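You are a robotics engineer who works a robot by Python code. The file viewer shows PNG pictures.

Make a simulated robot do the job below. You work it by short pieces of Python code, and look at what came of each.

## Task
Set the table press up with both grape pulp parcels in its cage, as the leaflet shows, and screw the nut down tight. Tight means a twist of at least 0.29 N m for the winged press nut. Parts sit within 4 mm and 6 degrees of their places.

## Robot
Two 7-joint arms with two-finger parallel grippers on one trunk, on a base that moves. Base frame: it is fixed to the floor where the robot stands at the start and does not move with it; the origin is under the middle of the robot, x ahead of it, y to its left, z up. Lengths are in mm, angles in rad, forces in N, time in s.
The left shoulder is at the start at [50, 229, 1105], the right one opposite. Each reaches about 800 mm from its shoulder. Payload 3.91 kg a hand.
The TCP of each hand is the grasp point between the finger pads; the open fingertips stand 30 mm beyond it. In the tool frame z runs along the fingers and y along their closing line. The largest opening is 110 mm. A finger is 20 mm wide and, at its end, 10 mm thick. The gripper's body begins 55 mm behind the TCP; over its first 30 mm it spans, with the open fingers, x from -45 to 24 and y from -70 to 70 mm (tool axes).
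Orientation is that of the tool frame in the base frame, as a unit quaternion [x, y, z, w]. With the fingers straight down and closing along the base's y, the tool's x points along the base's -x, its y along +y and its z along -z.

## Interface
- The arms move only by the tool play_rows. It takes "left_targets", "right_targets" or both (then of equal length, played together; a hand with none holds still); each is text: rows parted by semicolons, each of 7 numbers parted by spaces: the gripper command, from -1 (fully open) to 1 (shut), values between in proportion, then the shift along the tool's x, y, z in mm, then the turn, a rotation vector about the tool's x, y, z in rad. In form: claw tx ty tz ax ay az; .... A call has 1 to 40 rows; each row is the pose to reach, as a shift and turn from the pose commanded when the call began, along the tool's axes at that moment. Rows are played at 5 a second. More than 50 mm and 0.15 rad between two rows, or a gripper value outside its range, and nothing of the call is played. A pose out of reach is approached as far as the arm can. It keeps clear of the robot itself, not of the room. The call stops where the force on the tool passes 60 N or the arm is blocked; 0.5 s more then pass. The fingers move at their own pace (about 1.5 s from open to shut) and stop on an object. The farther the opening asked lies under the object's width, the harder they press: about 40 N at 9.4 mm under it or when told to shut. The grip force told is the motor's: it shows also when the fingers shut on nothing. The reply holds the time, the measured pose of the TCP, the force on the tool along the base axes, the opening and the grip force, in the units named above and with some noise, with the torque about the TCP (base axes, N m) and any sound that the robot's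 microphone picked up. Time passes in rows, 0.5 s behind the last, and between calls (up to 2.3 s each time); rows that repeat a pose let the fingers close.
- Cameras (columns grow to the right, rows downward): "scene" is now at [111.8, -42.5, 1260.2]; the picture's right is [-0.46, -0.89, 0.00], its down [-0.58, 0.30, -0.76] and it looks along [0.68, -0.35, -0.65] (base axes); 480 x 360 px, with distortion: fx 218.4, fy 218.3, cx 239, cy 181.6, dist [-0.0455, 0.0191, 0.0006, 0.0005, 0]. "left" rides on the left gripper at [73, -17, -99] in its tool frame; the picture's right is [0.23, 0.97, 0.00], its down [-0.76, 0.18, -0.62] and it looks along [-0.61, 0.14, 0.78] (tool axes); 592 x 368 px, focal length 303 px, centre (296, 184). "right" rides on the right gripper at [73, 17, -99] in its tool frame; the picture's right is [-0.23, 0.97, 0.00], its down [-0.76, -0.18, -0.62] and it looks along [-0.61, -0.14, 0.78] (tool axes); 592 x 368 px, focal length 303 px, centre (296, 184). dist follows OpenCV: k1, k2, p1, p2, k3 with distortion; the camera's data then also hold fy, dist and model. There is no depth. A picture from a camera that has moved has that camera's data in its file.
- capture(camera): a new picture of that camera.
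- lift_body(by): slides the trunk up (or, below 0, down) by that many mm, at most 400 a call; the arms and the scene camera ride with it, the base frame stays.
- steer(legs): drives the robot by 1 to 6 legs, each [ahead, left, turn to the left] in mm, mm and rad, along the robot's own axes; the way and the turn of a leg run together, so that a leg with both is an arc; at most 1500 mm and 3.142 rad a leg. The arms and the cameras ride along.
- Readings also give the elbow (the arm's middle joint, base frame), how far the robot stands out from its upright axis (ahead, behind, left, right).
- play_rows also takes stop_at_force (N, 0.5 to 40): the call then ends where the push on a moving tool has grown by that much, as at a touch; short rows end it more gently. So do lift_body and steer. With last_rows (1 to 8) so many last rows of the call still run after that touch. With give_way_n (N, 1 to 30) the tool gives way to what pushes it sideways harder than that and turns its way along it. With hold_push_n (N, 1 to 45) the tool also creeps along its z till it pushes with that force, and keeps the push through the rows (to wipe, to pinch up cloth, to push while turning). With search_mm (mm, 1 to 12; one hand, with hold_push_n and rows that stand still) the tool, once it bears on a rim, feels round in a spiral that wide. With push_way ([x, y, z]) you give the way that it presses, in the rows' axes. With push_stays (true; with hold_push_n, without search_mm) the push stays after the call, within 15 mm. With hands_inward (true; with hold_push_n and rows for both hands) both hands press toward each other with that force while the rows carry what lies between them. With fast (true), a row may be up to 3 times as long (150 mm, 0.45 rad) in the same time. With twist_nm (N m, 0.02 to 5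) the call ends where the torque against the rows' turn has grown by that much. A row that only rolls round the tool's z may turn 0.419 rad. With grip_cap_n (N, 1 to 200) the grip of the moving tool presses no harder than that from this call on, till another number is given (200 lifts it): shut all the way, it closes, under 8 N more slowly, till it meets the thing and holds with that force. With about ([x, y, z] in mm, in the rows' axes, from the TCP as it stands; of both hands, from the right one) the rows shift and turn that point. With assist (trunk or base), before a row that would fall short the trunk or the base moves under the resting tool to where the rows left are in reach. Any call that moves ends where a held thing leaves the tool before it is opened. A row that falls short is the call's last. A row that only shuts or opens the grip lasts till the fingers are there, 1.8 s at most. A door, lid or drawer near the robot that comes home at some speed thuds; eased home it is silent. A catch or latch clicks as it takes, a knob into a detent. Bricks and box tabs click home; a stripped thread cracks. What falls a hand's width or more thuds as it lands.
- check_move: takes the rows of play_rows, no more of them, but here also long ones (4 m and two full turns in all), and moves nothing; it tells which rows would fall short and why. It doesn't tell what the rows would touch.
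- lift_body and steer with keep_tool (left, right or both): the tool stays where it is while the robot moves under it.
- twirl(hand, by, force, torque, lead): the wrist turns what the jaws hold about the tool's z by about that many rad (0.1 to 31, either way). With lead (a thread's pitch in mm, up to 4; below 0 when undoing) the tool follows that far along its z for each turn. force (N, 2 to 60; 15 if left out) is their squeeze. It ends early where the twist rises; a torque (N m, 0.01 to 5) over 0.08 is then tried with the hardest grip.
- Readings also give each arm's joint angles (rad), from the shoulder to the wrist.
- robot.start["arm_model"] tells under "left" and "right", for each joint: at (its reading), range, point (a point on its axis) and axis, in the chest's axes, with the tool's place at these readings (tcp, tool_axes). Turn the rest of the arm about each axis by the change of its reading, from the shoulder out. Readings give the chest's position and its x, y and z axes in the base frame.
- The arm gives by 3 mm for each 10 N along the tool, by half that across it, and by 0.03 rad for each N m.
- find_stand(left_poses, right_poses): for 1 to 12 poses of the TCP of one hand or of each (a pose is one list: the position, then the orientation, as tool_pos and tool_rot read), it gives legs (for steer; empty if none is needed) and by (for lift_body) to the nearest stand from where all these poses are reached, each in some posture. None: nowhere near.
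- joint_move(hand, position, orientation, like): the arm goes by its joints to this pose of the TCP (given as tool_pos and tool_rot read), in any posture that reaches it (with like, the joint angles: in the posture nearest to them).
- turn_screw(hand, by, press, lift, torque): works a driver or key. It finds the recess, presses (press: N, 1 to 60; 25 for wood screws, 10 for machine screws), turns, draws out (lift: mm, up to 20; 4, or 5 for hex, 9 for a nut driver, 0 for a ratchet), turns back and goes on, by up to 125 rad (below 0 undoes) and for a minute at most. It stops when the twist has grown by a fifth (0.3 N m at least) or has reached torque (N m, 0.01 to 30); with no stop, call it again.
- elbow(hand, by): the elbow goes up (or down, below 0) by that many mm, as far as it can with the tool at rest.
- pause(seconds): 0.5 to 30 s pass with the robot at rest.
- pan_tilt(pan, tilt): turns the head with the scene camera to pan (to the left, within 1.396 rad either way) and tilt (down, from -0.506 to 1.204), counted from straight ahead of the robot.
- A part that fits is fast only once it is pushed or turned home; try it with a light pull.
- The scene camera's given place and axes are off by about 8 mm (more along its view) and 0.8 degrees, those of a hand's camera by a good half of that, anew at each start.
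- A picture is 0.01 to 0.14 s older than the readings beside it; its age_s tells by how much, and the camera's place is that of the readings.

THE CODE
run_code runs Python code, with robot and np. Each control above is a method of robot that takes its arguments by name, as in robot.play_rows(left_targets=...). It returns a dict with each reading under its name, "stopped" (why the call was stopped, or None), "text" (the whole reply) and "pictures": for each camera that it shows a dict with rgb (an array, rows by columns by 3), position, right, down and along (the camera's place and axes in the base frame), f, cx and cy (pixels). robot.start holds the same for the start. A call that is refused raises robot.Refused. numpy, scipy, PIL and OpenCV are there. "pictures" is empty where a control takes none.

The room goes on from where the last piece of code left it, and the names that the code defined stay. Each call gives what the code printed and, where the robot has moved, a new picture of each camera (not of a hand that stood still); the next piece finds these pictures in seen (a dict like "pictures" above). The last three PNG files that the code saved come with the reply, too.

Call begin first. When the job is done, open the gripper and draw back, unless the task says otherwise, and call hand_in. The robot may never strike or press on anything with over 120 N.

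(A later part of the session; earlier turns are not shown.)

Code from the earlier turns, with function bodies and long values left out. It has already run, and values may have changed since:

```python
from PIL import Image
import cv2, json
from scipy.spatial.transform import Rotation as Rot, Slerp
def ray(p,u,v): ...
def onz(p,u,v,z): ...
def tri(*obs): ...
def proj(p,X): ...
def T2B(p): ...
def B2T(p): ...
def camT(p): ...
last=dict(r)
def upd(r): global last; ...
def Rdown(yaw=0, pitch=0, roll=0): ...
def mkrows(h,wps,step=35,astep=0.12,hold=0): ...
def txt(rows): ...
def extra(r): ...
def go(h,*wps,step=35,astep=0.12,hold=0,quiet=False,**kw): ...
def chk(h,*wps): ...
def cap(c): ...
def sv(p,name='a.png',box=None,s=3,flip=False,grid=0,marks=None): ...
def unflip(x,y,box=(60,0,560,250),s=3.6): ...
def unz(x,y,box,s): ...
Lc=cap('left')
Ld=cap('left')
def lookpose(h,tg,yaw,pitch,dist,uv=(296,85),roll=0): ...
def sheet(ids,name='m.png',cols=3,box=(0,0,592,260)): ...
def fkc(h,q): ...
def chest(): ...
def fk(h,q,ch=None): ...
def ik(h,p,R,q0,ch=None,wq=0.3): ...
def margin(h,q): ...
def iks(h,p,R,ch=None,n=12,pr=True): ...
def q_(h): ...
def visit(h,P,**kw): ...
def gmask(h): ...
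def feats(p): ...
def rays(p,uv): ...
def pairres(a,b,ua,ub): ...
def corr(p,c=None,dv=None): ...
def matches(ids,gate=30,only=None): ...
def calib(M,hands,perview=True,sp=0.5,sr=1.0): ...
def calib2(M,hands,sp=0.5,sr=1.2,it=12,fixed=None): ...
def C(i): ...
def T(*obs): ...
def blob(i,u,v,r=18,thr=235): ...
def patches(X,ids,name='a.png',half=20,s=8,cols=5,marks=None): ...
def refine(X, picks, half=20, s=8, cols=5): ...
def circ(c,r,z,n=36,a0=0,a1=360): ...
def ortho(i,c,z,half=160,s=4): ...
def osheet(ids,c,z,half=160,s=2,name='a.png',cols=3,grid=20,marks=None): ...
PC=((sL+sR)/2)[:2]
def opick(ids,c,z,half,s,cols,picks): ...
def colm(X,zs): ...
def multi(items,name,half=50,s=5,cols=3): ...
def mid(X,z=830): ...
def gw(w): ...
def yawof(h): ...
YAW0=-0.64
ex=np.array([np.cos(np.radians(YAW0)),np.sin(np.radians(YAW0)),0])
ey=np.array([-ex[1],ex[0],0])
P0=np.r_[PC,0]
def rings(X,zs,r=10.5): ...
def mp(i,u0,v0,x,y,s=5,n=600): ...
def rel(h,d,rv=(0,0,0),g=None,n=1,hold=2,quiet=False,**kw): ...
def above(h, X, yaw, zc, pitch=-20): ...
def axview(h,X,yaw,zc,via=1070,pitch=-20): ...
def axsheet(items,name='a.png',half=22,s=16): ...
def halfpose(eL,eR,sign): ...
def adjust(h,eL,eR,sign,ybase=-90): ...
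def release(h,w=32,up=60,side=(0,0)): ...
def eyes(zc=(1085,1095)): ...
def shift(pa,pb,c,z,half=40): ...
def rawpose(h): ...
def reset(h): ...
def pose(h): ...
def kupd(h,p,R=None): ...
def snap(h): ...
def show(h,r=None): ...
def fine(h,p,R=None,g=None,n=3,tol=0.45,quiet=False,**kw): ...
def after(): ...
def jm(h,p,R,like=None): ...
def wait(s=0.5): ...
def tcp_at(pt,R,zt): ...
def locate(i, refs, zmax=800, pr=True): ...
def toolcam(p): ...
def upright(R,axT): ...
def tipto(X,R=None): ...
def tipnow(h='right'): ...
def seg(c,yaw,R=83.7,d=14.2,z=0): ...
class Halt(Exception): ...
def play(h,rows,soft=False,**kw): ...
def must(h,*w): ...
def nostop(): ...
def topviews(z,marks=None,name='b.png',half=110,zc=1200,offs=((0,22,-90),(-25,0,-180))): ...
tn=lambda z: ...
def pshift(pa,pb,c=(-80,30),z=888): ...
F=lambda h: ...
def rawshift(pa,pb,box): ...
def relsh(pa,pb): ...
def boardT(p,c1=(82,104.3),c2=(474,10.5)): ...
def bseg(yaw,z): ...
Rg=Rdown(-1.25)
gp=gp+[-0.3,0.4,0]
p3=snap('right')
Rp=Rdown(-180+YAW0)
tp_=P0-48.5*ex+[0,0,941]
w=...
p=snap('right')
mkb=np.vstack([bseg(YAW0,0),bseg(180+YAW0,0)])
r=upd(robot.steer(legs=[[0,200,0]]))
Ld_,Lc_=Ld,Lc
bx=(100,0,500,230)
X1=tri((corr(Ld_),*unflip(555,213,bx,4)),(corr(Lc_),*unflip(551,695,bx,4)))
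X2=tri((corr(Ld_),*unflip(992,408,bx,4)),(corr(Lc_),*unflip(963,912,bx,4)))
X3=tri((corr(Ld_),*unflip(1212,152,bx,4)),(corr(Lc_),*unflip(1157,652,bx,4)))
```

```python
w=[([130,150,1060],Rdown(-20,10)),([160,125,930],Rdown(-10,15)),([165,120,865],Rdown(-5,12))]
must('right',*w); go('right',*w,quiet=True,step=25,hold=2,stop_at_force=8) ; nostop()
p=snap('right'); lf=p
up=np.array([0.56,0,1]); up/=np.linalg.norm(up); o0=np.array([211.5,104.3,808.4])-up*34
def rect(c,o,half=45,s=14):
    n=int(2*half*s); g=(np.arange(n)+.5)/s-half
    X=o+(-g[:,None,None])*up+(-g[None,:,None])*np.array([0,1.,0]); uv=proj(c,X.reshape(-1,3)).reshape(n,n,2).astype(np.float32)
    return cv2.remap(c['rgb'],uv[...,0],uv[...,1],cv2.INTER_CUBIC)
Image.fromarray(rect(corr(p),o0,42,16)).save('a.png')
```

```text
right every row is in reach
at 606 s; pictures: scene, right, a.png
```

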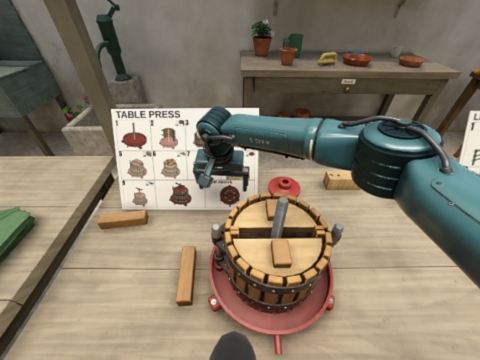

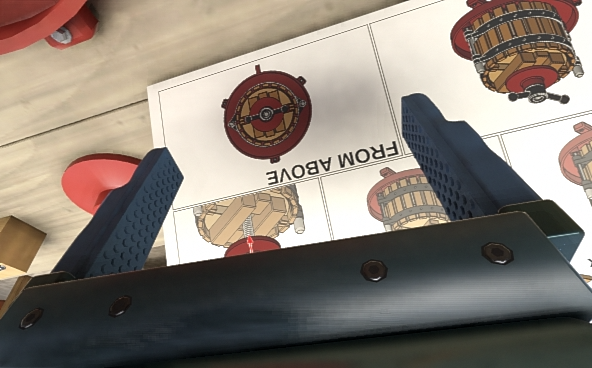

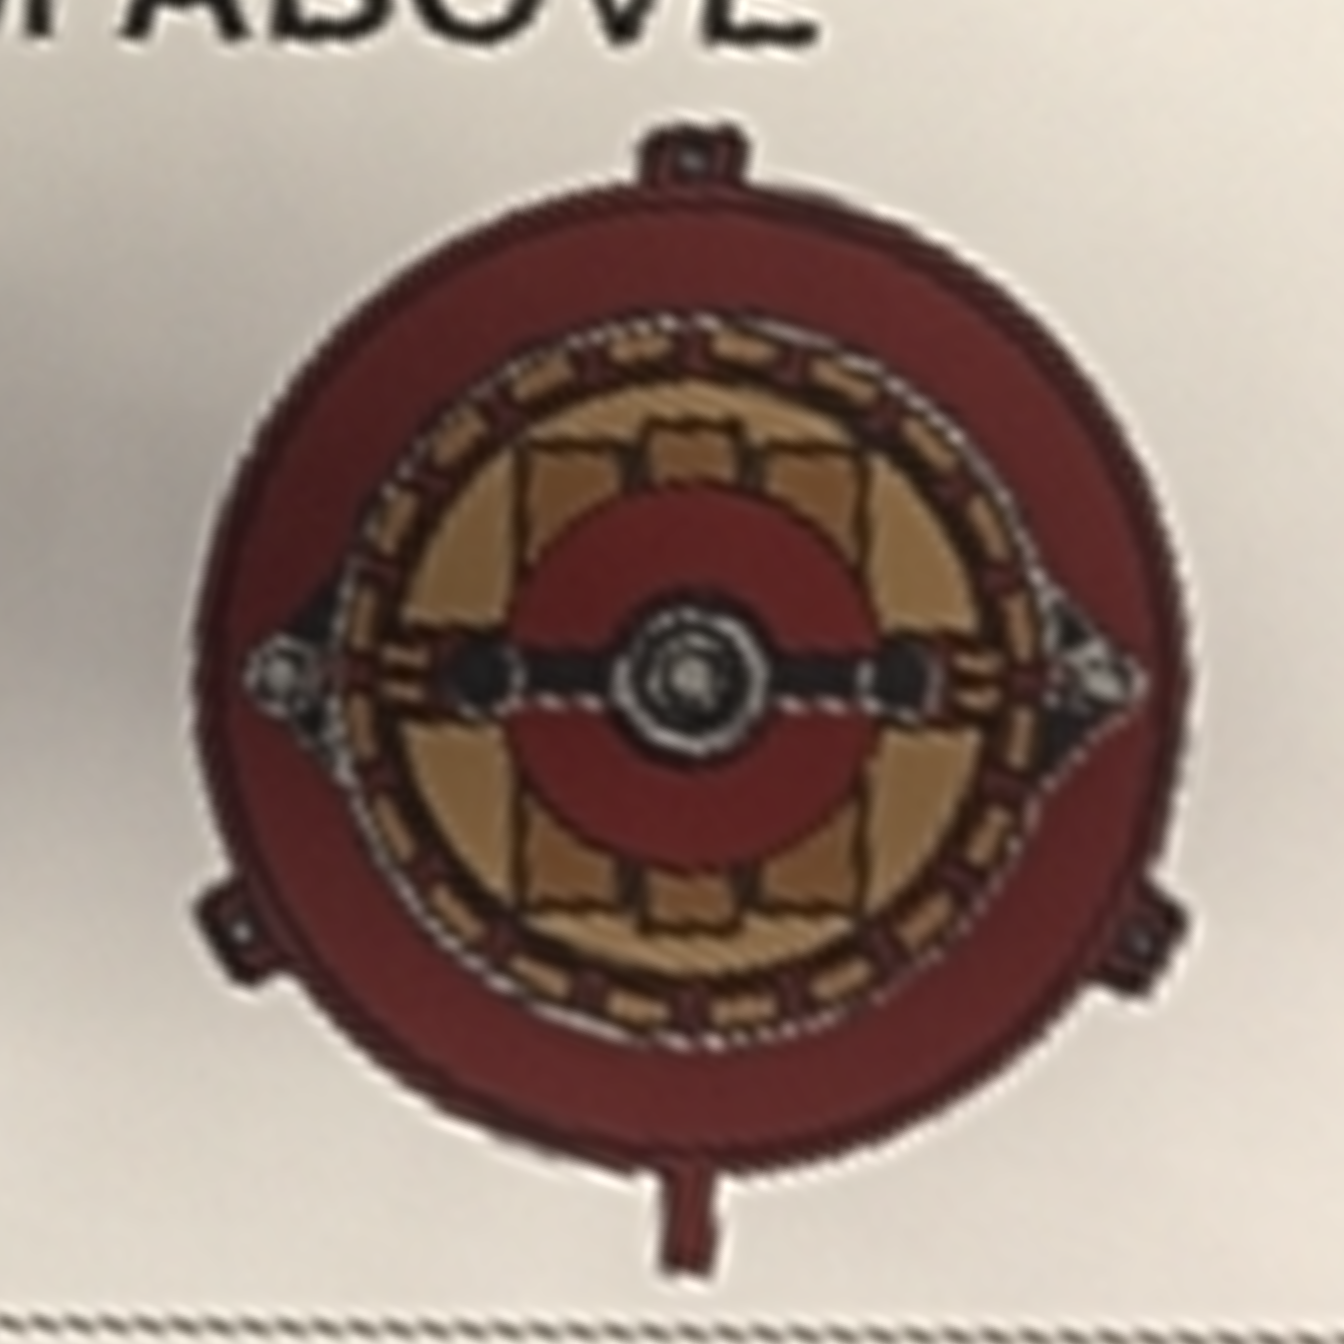

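```python
go('right',([150,135,960],Rdown(-10,10)),([100,120,1080],Rdown(-30,0)),([40,-220,1080],Rdown(-60,0)),quiet=True)
osheet([17,15,29,22,23,3],(-20,205),771,85,3.4,'a.png',3,20)
osheet([15,16,24],(135,410),771,85,3.4,'b.png',3,20)
```

```text
at 611 s; pictures: scene, right, a.png, b.png
```

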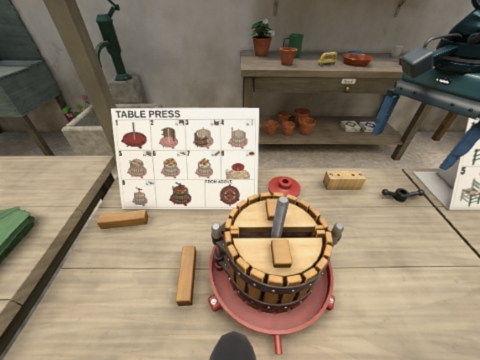

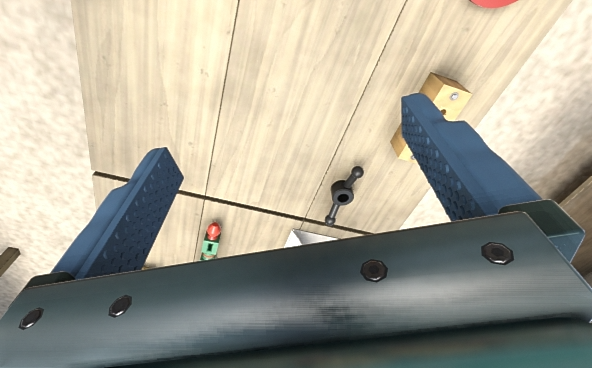

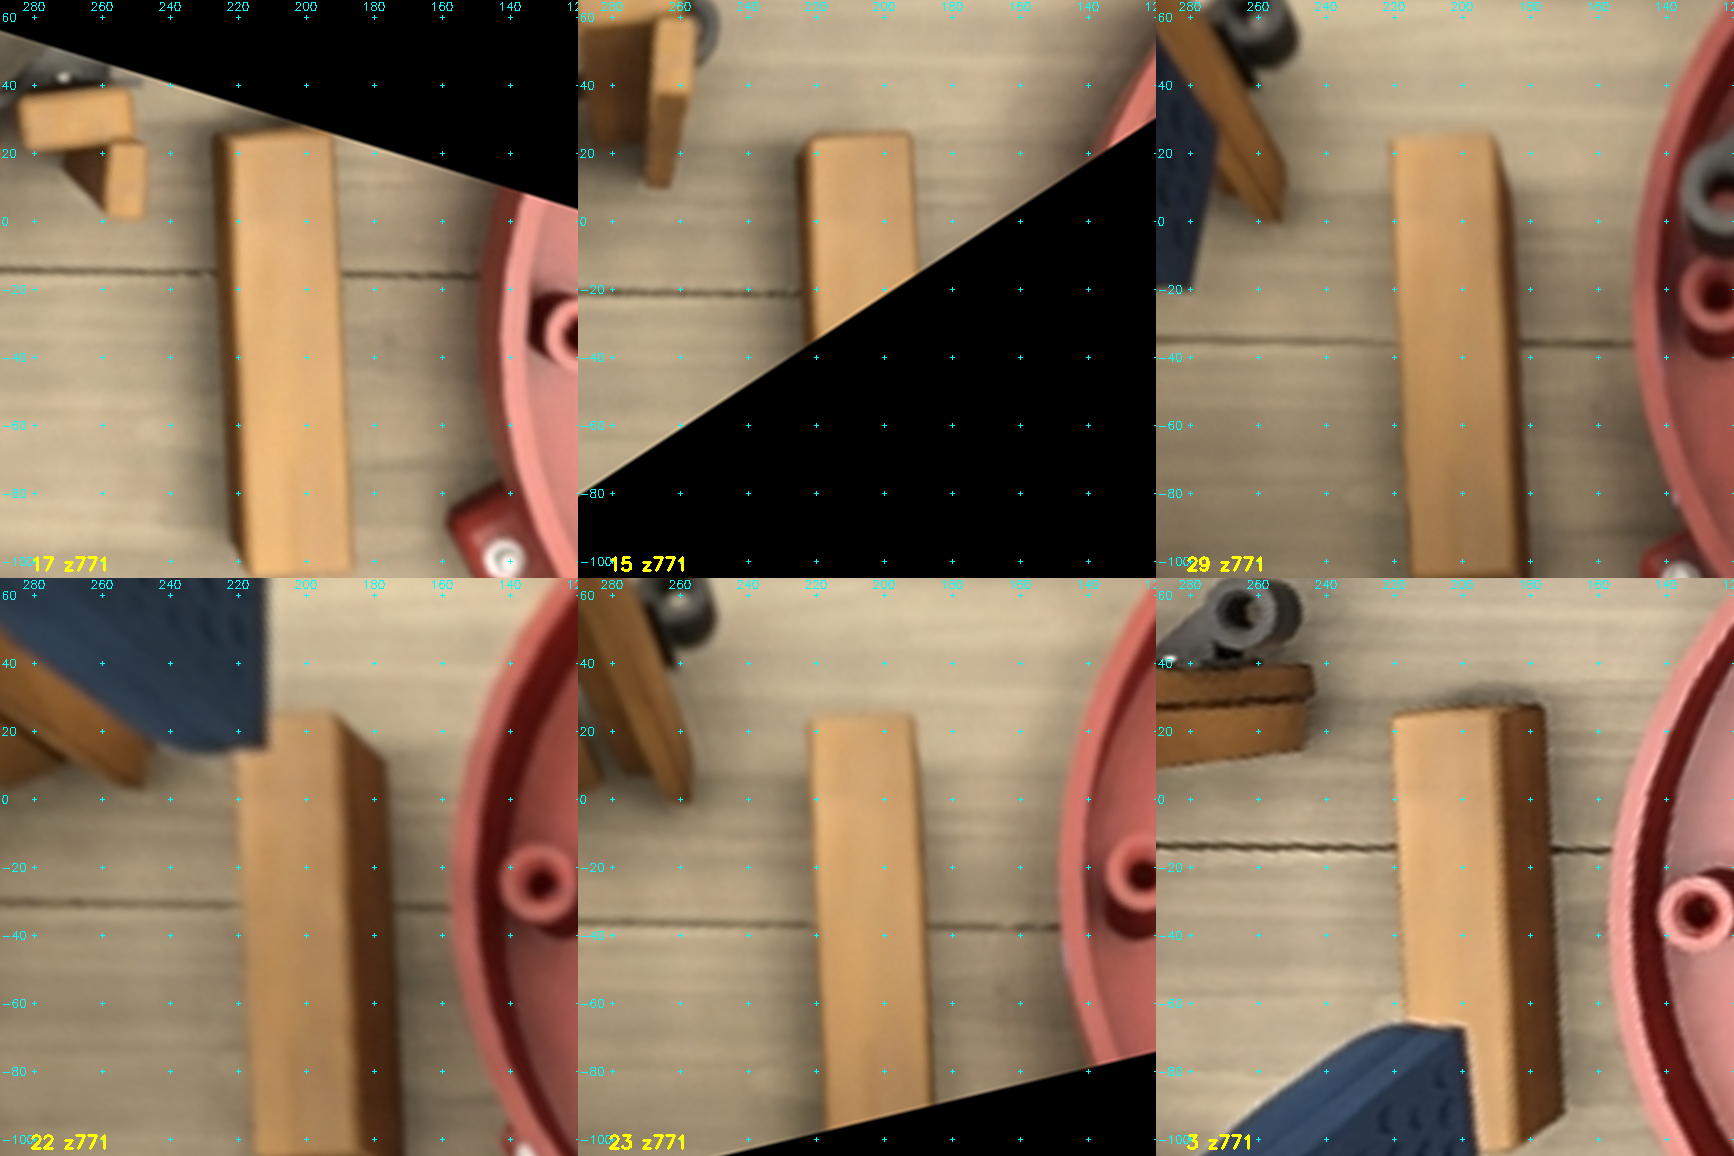

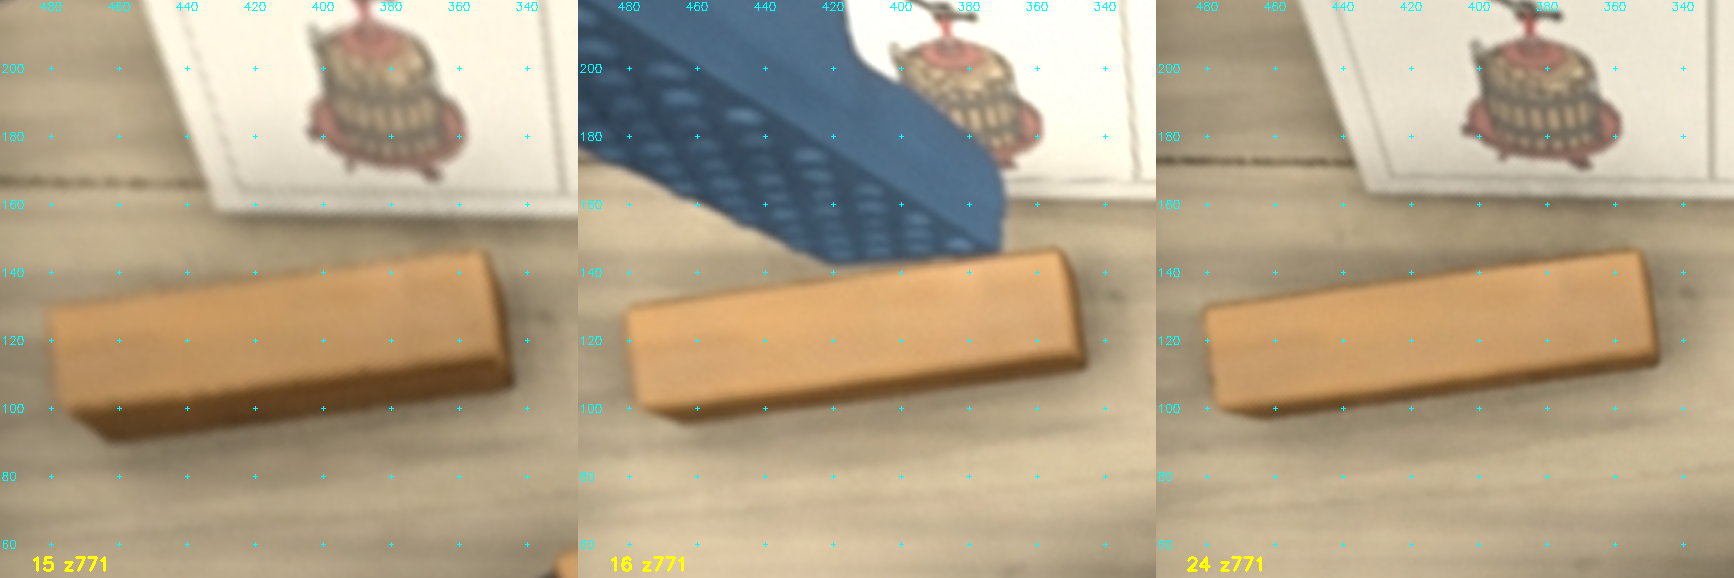

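```python
def blockmarks(c,yaw,z=0,L=65,Wd=15):
    return np.array([[a,b,z] for a in np.linspace(-L,L,7) for b in(-Wd,Wd)])@Rot.from_euler('z',yaw,degrees=True).as_matrix().T+[c[0],c[1],0]
bc=np.array([-39,203.7,0]); Rg=Rdown(182.4); gp=bc-38*Rg[:,0]+[0,0,790]
Rp=Rdown(180+YAW0); tp_=P0+34.5*ey-38*ex+[0,0,958]
w=[([-80,330,1050],Rdown(150),gw(50)),(gp+[0,30,190],Rg),(gp+[0,8,60],Rg)]
must('left',*w,(gp,Rg),(gp+[0,10,220],Rg),(tp_+[0,0,52],Rp),(tp_,Rp))
go('left',*w[:2],quiet=True); go('left',w[2],quiet=True,step=15,stop_at_force=6); nostop()
fine('left',gp+[0,0,40],Rg)
p=snap('left'); osheet([p['id']],bc,771,80,5,'a.png',1,20,marks=blockmarks(bc,2.4))
```

```text
left every row is in reach
left t 622.4 p [-76.51 201.86 829.94] raw [ 1.06 -0.57 -0.14] z [   -0.     1. -1000.] yaw -177.68 F [ 0.69 -0.51 -0.3 ] M [0.02 0.02 0.02] w 49.7 gf 0.0 stop
at 622 s; pictures: scene, left, a.png
```

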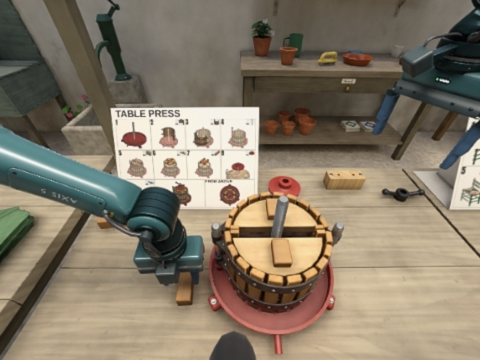

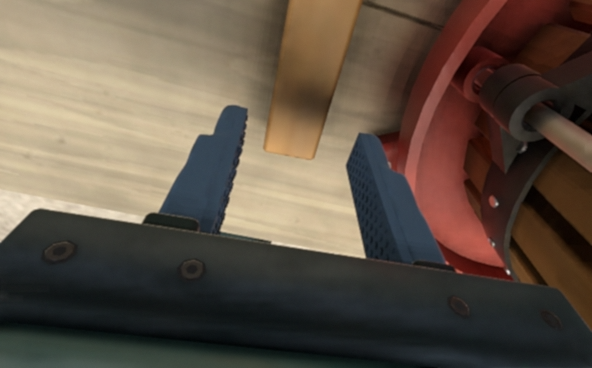

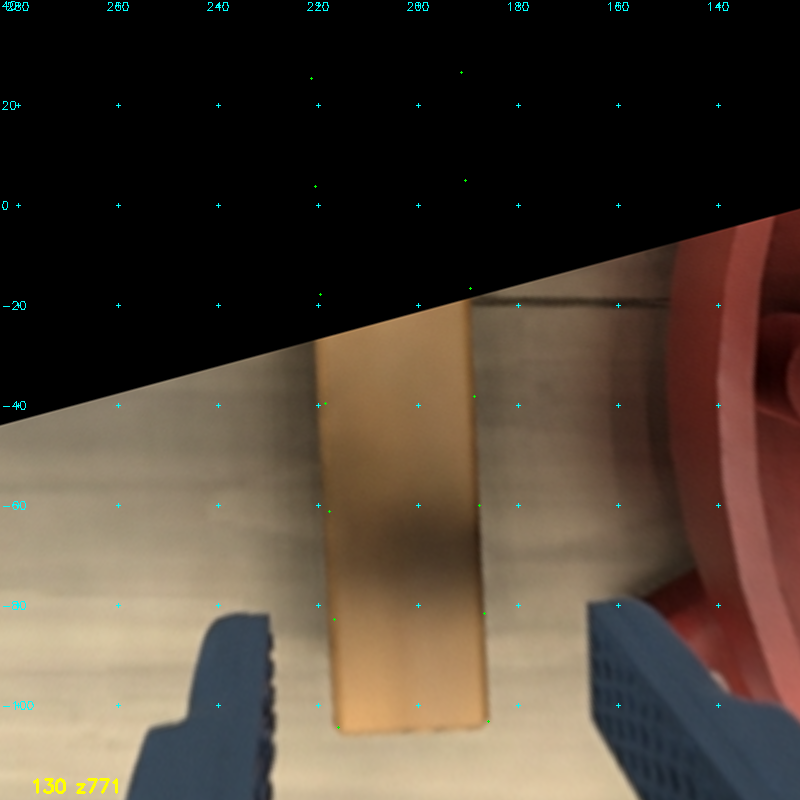

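```python
gp=gp+[-0.5,0.4,0]
go('left',(gp,Rg),step=8,stop_at_force=5,quiet=True); nostop()
fine('left',gp,Rg)
rel('left',[0,0,0],g=gw(38),hold=1,quiet=True); rel('left',[0,0,0],g=1,hold=3)
p2=snap('left')
rel('left',[0,3,30],n=3,hold=1); p3=snap('left')
go('left',(gp+[0,12,215],Rg),step=20,stop_at_force=6,quiet=True); nostop()
go('left',(tp_+[0,30,45],Rp),(tp_+[0,0,35],Rp),step=25,quiet=True)
fine('left',tp_+[0,0,15],Rp)
p=snap('left'); sheet([p2['id'],p3['id']],cols=2)
osheet([p['id']],P0+34.5*ey,p['tp'][2]-19,80,5,'a.png',1,20,marks=blockmarks(P0+34.5*ey,YAW0))
```

```text
left t 626.0 p [-77.12 202.24 790.05] raw [ 0.98 -0.76  0.15] z [   -1.     0. -1000.] yaw -177.51 F [ 0.13 -0.06  0.8 ] M [ 0.01 -0.02  0.  ] w 49.7 gf 0.1 stop 
left t 628.0 p [-77.12 202.24 790.05] raw [ 0.91 -0.89  0.25] z [   -1.     0. -1000.] yaw -177.51 F [-0.13  0.38 -0.6 ] M [ 0.03 -0.01 -0.05] w 31.2 gf 40.2 stop 
left t 629.2 p [-76.89 205.26 819.9 ] raw [-0.29  0.61 -1.2 ] z [   -1.     1. -1000.] yaw -177.44 F [-0.32  0.   -1.1 ] M [-0.03  0.02  0.01] w 31.2 gf 39.8 stop 
left t 640.7 p [-69.57  44.28 973.11] raw [0.05 0.52 0.19] z [    0.    -1. -1000.] yaw 179.48 F [-0.03  0.09 -1.3 ] M [0.   0.05 0.04] w 31.2 gf 40.1 stop
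at 641 s; pictures: scene, left, m.png, a.png
```

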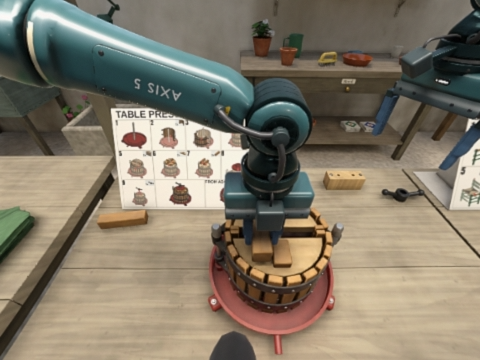

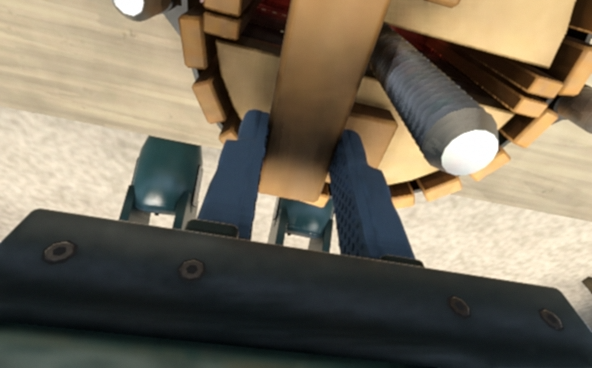

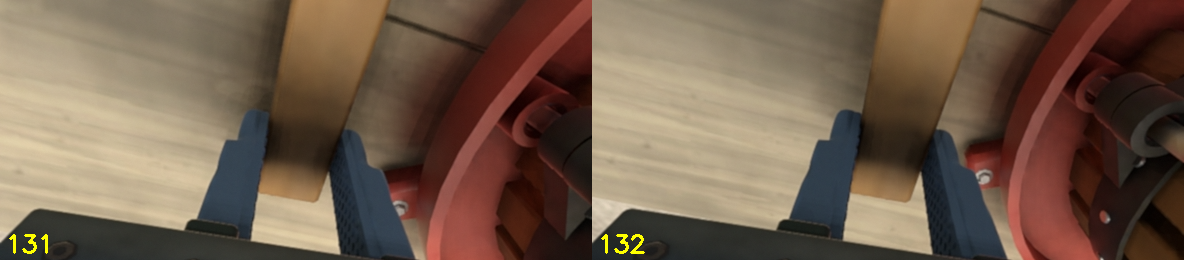

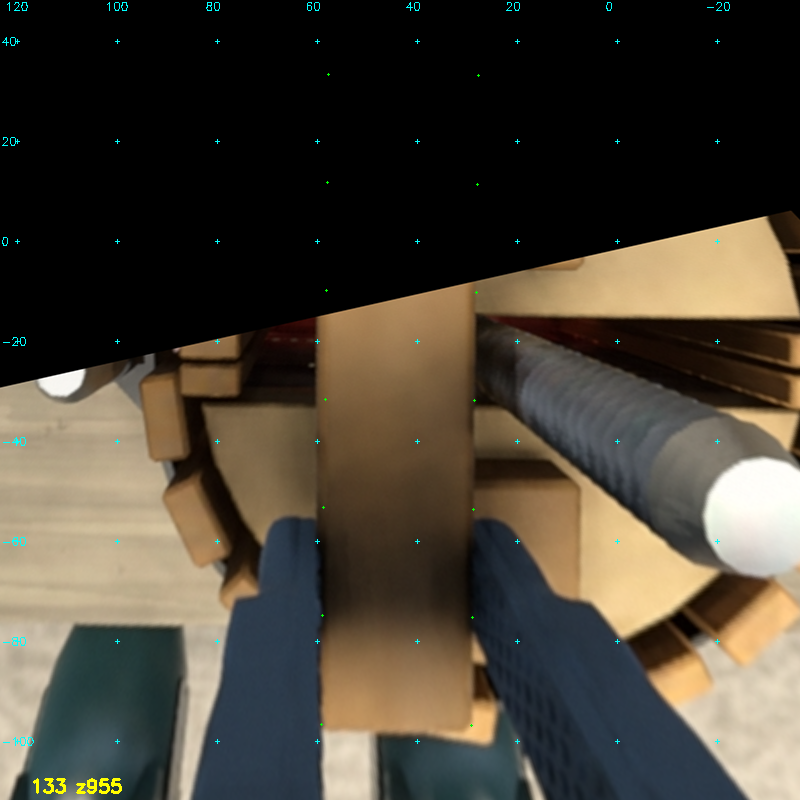

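```python
go('left',(tp_+[0,0,-7],Rp),step=1.5,stop_at_force=4)
assert last['stopped'] and pose('left')[0][2]<962
rel('left',[0,0,0],g=gw(42),hold=3,quiet=True)
rel('left',[0,0,90],n=5,hold=0,quiet=True)
bc=np.array([123,414.5,0]); Rg=Rdown(97.5); gp=bc-38*Rg[:,0]+[0,0,790]
w=[([-20,250,1050],Rdown(130),gw(50)),(gp+[-20,0,180],Rg),(gp+[0,0,60],Rg)]
tp_=P0-34.5*ey-38*ex+[0,0,958]
must('left',*w,(gp,Rg),(gp+[-20,0,220],Rg),([-60,200,1070],Rp),(tp_+[0,0,112],Rp),(tp_,Rp))
go('left',*w,quiet=True)
fine('left',gp+[0,0,40],Rg)
p=snap('left'); osheet([p['id']],bc,771,80,5,'a.png',1,20,marks=blockmarks(bc,97.5,0,66,16))
```

```text
left t 643.3 p [-67.47  45.91 961.6 ] raw [0. 0. 0.] z [    0.     0. -1000.] yaw 179.11 F [ 0.35 -0.41 -0.3 ] M [-0.01  0.01  0.02] w 31.2 gf 39.8 stop stopped in row 10 (left hand): the force on the tool changed by as muc
  >> left joints allow a turn about the tool's z of: [4.712, -2.094]
  >> stops so far: 1
  >> stopped in row 10 (left hand): the force on the tool changed by as much as was asked; the commanded pose now lies on the row's line, as far along as the tool got
left every row is in reach
left t 652.4 p [118.46 452.32 829.78] raw [ 0.92  0.31 -0.48] z [   -0.     1. -1000.] yaw 97.49 F [-0.41 -0.03 -0.3 ] M [-0.02  0.02  0.  ] w 50.1 gf 0.1 stop
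at 652 s; pictures: scene, left, a.png
```

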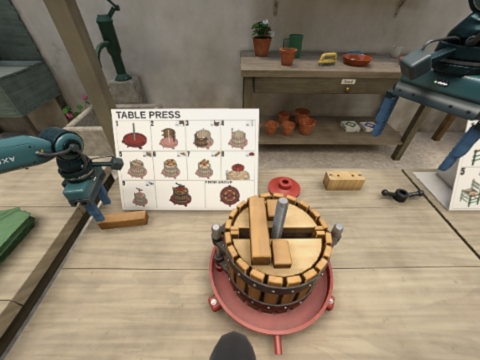

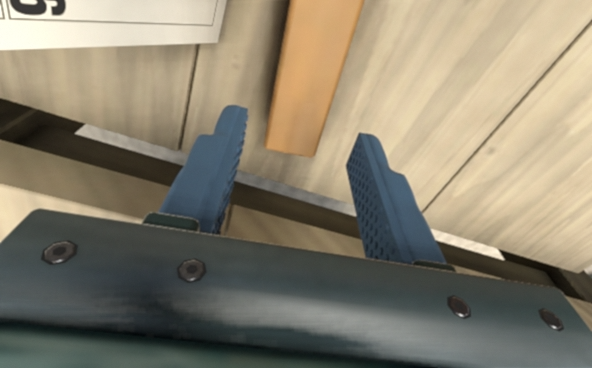

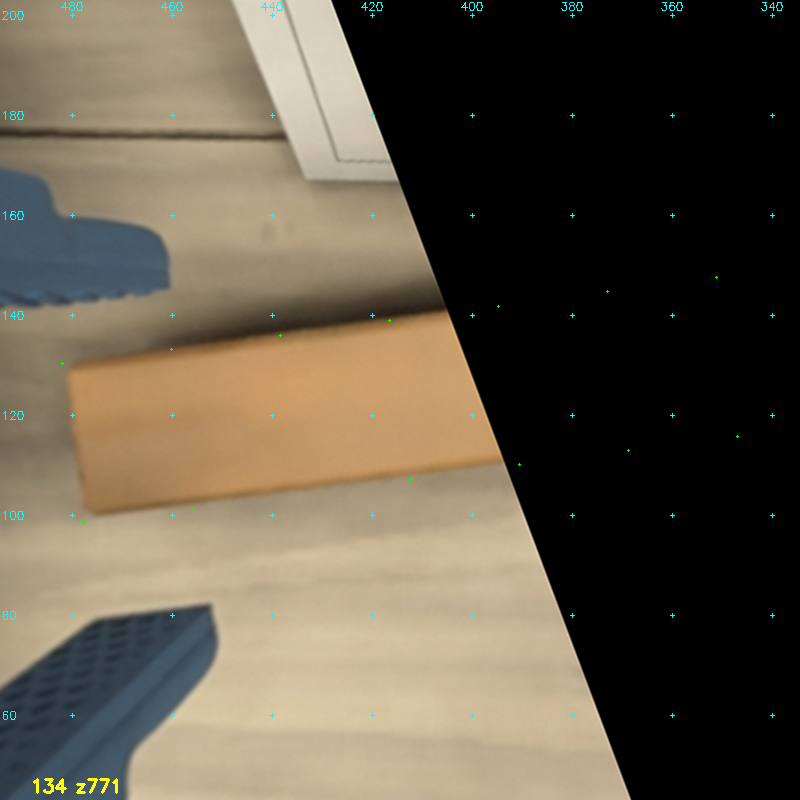

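```python
gp=gp+[0.5,-0.8,0]
go('left',(gp,Rg),step=8,stop_at_force=5,quiet=True); nostop()
fine('left',gp,Rg)
rel('left',[0,0,0],g=gw(38),hold=1,quiet=True); rel('left',[0,0,0],g=1,hold=3)
rel('left',[-5,0,30],n=3,hold=1)
go('left',(gp+[-40,0,220],Rg),([-60,200,1070],Rp),step=30,quiet=True)
go('left',(tp_+[0,-6,112],Rp),(tp_+[0,-4,45],Rp),step=20,quiet=True)
fine('left',tp_+[0,0,17],Rp)
p=snap('left')
osheet([p['id']],P0-34.5*ey,p['tp'][2]-19,80,5,'a.png',1,20,marks=blockmarks(P0-34.5*ey,YAW0,0,66,16))
```

```text
left t 654.8 p [118.47 451.11 790.03] raw [-0.17 -0.63  0.07] z [   -0.     1. -1000.] yaw 97.49 F [0.54 0.6  0.2 ] M [ 0.   -0.01 -0.02] w 50.1 gf 0.1 stop 
left t 657.0 p [118.47 451.11 790.03] raw [-0.17 -0.63  0.07] z [   -0.     1. -1000.] yaw 97.49 F [-0.03 -0.22  0.6 ] M [-0.01 -0.04 -0.02] w 31.2 gf 39.9 stop 
left t 658.1 p [114.   450.86 820.59] raw [ 1.07 -0.5   1.11] z [   -0.     1. -1000.] yaw 97.48 F [-0.7   0.19 -1.8 ] M [-0.02 -0.02  0.  ] w 31.2 gf 40.1 stop 
left t 667.5 p [-70.26 -24.81 975.15] raw [0.2  0.33 0.25] z [   -0.     1. -1000.] yaw 179.35 F [-0.03 -0.54 -0.7 ] M [-0.02  0.06 -0.01] w 31.2 gf 39.4 stop
at 668 s; pictures: scene, left, a.png
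```

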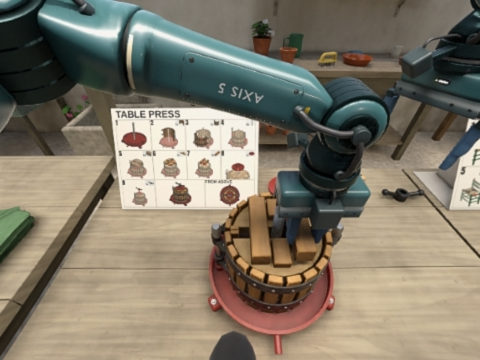

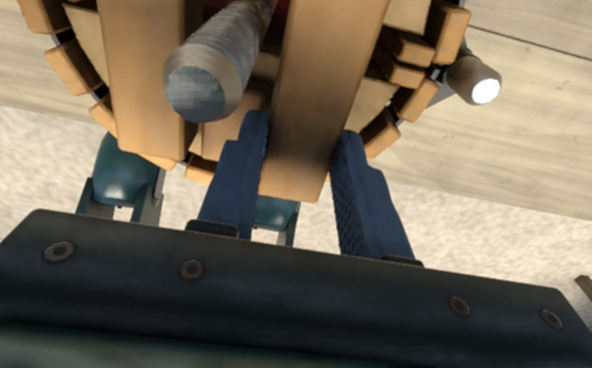

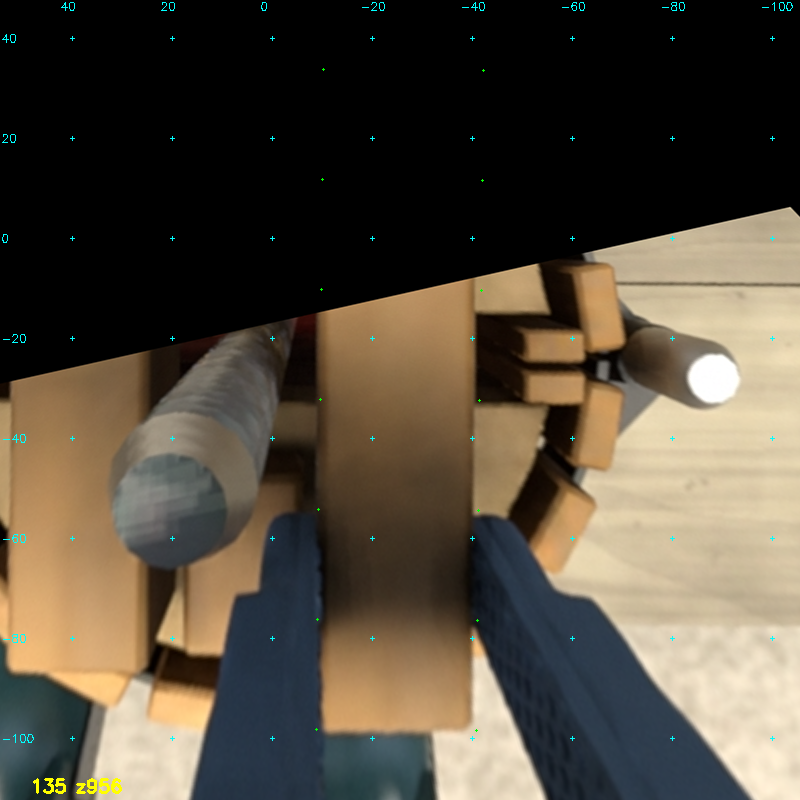

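```python
go('left',(tp_+[0,-0.3,-7],Rp),step=1.5,stop_at_force=4)
assert last['stopped'] and pose('left')[0][2]<963
rel('left',[0,0,0],g=gw(42),hold=3,quiet=True)
rel('left',[0,0,110],n=5,hold=0,quiet=True)
go('left',([-60,200,1080],Rdown(150),-1),([-60,420,1080],Rdown(110)),quiet=True)
mkk=np.vstack([blockmarks(P0+s*34.5*ey,YAW0,0,66,16) for s in(1,-1)])
ids=topviews(940,mkk,zc=1210,offs=((0,0,-90),(-10,0,-180)))
```

```text
left t 670.3 p [-71.8  -25.27 961.  ] raw [0. 0. 0.] z [   -0.     2. -1000.] yaw 179.33 F [ 0.09 -0.6  -0.6 ] M [-0.03 -0.03 -0.02] w 31.2 gf 40.2 stop stopped in row 12 (left hand): the force on the tool changed by as muc
  >> left joints allow a turn about the tool's z of: [4.712, -1.745]
  >> stops so far: 1
  >> stopped in row 12 (left hand): the force on the tool changed by as much as was asked; the commanded pose now lies on the row's line, as far along as the tool got
136 [ -54.53  -12.46 1088.49] 3.4
137 [ -61.26   31.25 1095.42] 4.0
at 682 s; pictures: scene, right, left, b.png
```

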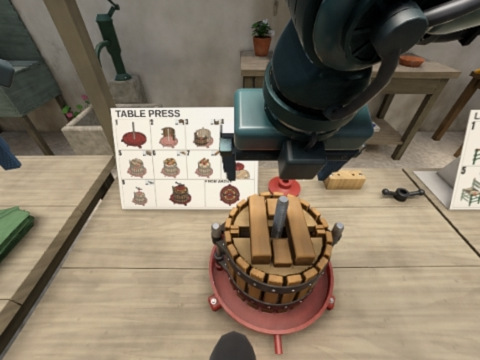

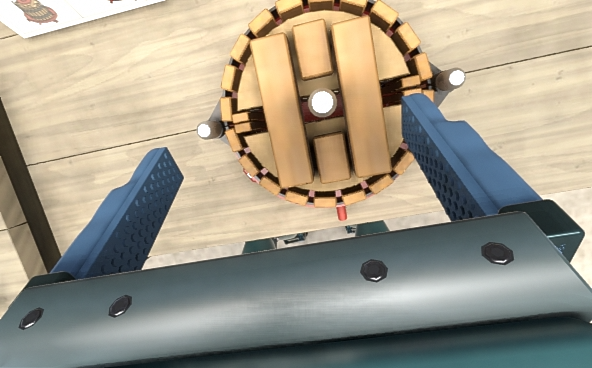

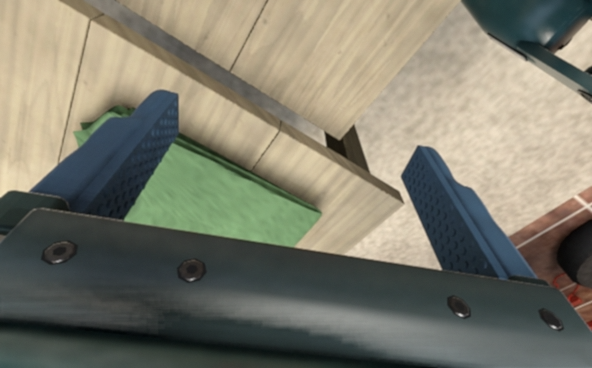

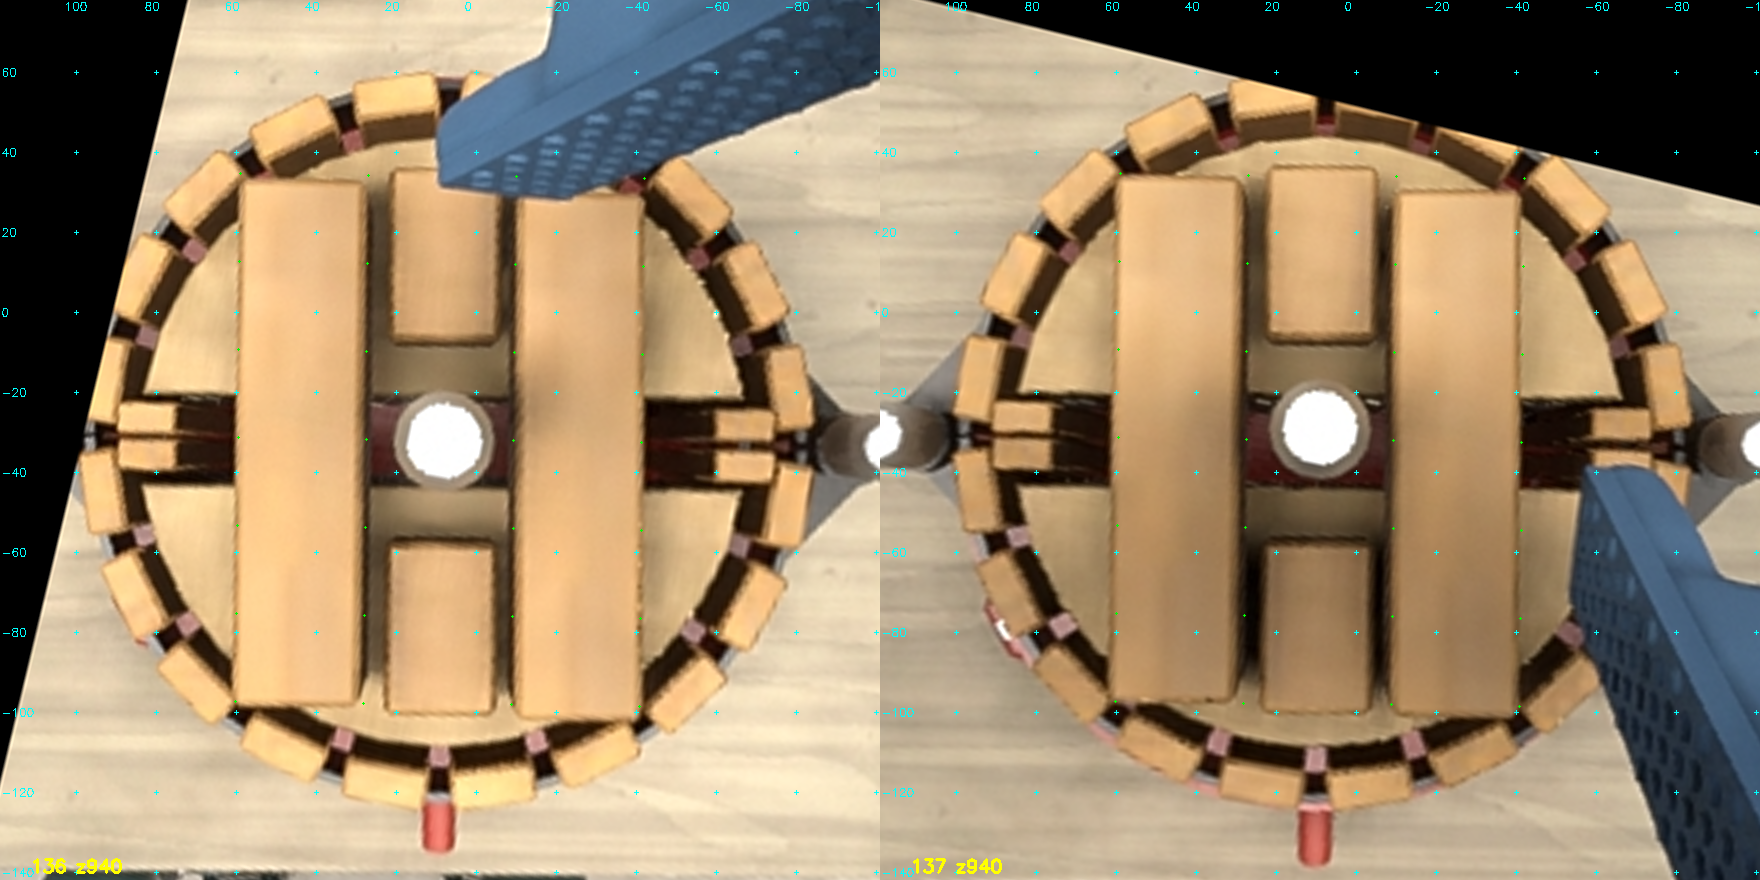

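```python
Rp=Rdown(-180+YAW0); gp=np.array([-73.3,-24.7,961.0])
go('right',(gp+[0,0,110],Rp,gw(44)),(gp+[0,0,25],Rp),quiet=True,step=25)
fine('right',gp+[0,0,20],Rp)
go('right',(gp,Rp),step=4,stop_at_force=4); nostop()
pa=snap('right')
rel('right',[0,0,0],g=1,hold=3)
rel('right',[2.9,0,0],n=3,hold=2)
rel('right',[0,0,0],g=gw(44),hold=3,quiet=True)
pb=snap('right')
rel('right',[0,0,120],n=5,hold=0,quiet=True); go('right',(None,None,-1),quiet=True)
ids=topviews(940,mkk,zc=1210,offs=((-5,0,-180),(0,0,-90)))
```

```text
right t 685.6 p [-73.84 -24.82 980.52] raw [-1.27 -0.28 -1.12] z [    1.    -1. -1000.] yaw 179.35 F [ 0.09 -0.28 -0.5 ] M [ 0.01 -0.05  0.  ] w 43.6 gf 0.1 stop 
right t 687.0 p [-73.52 -24.58 960.78] raw [-0.49  0.26 -0.48] z [    0.    -1. -1000.] yaw 179.35 F [-0.28  0.85  0.4 ] M [ 0.04 -0.02 -0.04] w 43.6 gf 0.1 stop 
  >> right joints allow a turn about the tool's z of: [1.92, -4.538]
  >> stops so far: 1
right t 688.4 p [-73.61 -24.8  960.71] raw [-0.55  0.65 -0.41] z [    0.    -1. -1000.] yaw 179.35 F [-0.44  0.7  -0.1 ] M [ 0.03 -0.01 -0.03] w 30.9 gf 40.2 stop 
right t 689.5 p [-70.61 -24.93 960.43] raw [ 0.3  -0.38 -0.83] z [    0.    -1. -1000.] yaw 179.35 F [0.25 0.19 0.1 ] M [ 0.04 -0.03 -0.01] w 30.9 gf 40.2 stop 
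140 [ -56.5    31.26 1092.29] 1.3
141 [ -56.15  -11.81 1090.39] 2.7
at 698 s; pictures: scene, right, b.png
```

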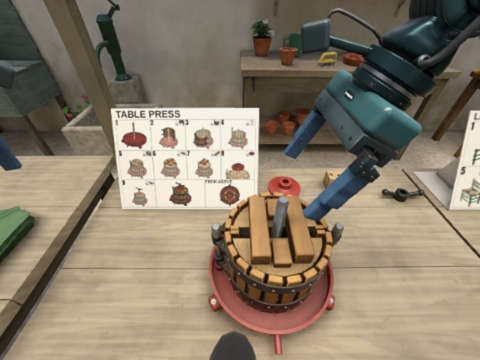

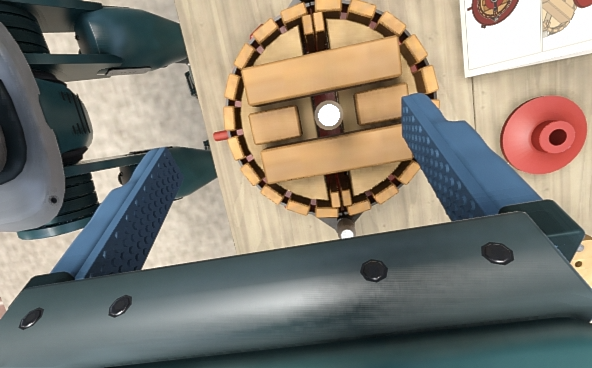

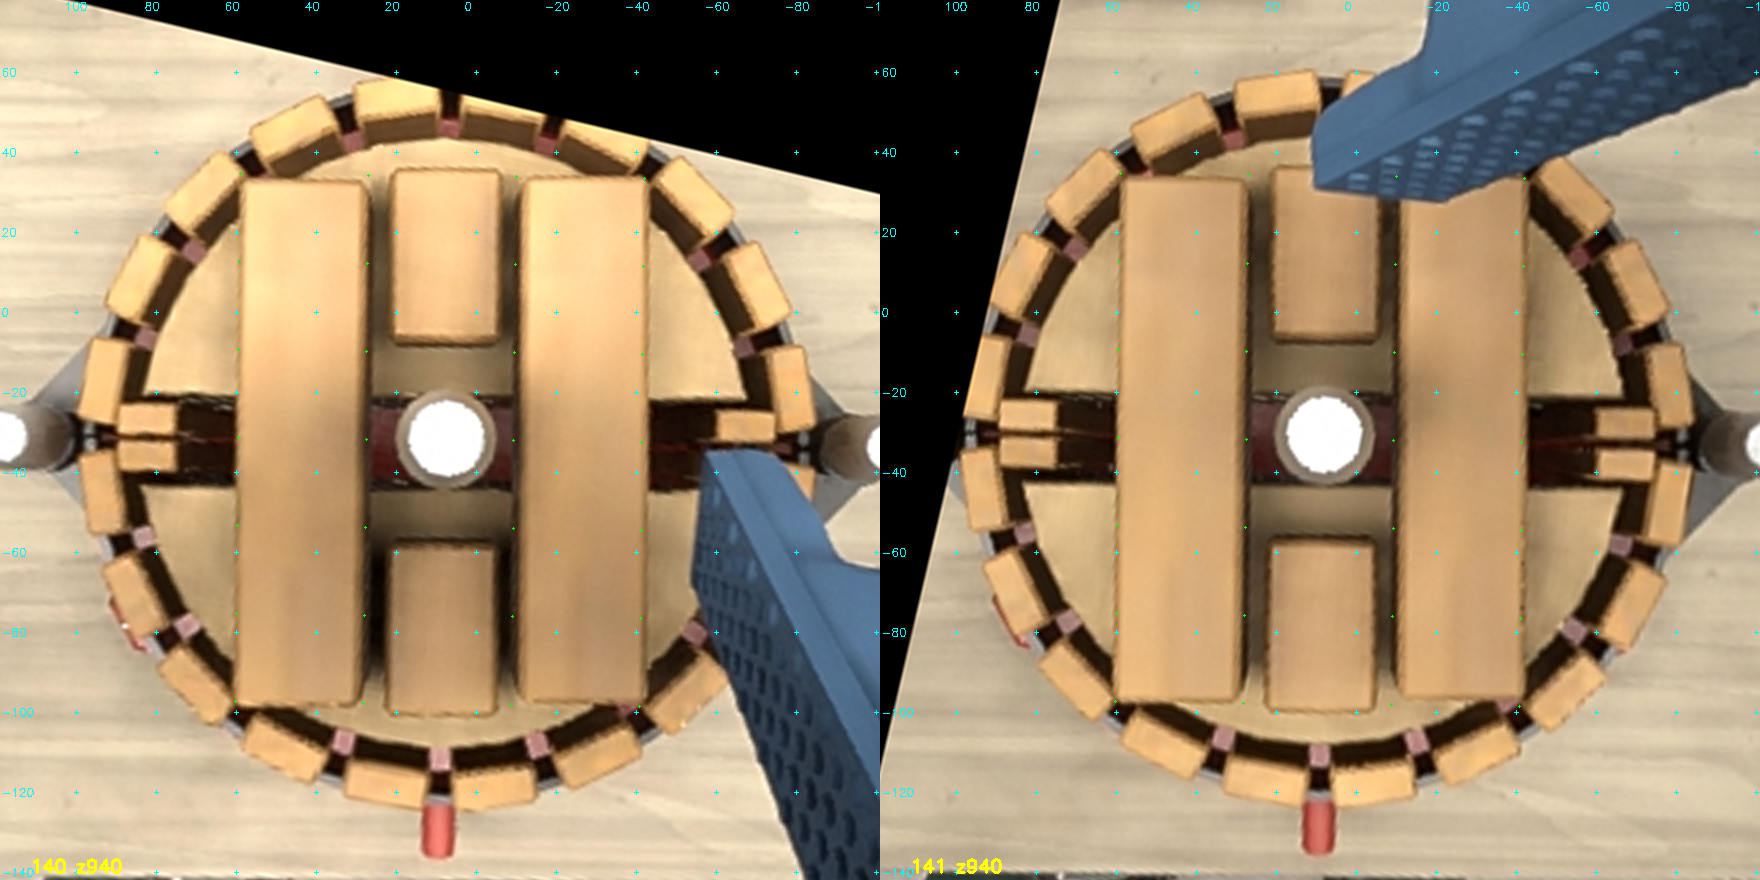

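```python
go('right',([60,-200,1090],Rdown(-40,0)),quiet=True)
go('left',([-60,520,1090],None),quiet=True)
r=upd(robot.steer(legs=[[0,-30,0]])); extra(r); after(); print(B2T(last['chest position']))
pl=T((11,1493-1184,75),(69,125,137),(1,1114-592,111),(10,1052-592,35),(141,557,139))
osheet([11,69,1,10,141,71],pl,pl[2],65,4.5,'a.png',3,10)
```

```text
>> stops so far: 1
[-409.54   59.28 1125.  ]
[262.64 -80.67 773.2 ] [1.53 2.35 0.35 0.86 2.81]
at 702 s; pictures: scene, right, left, a.png
```

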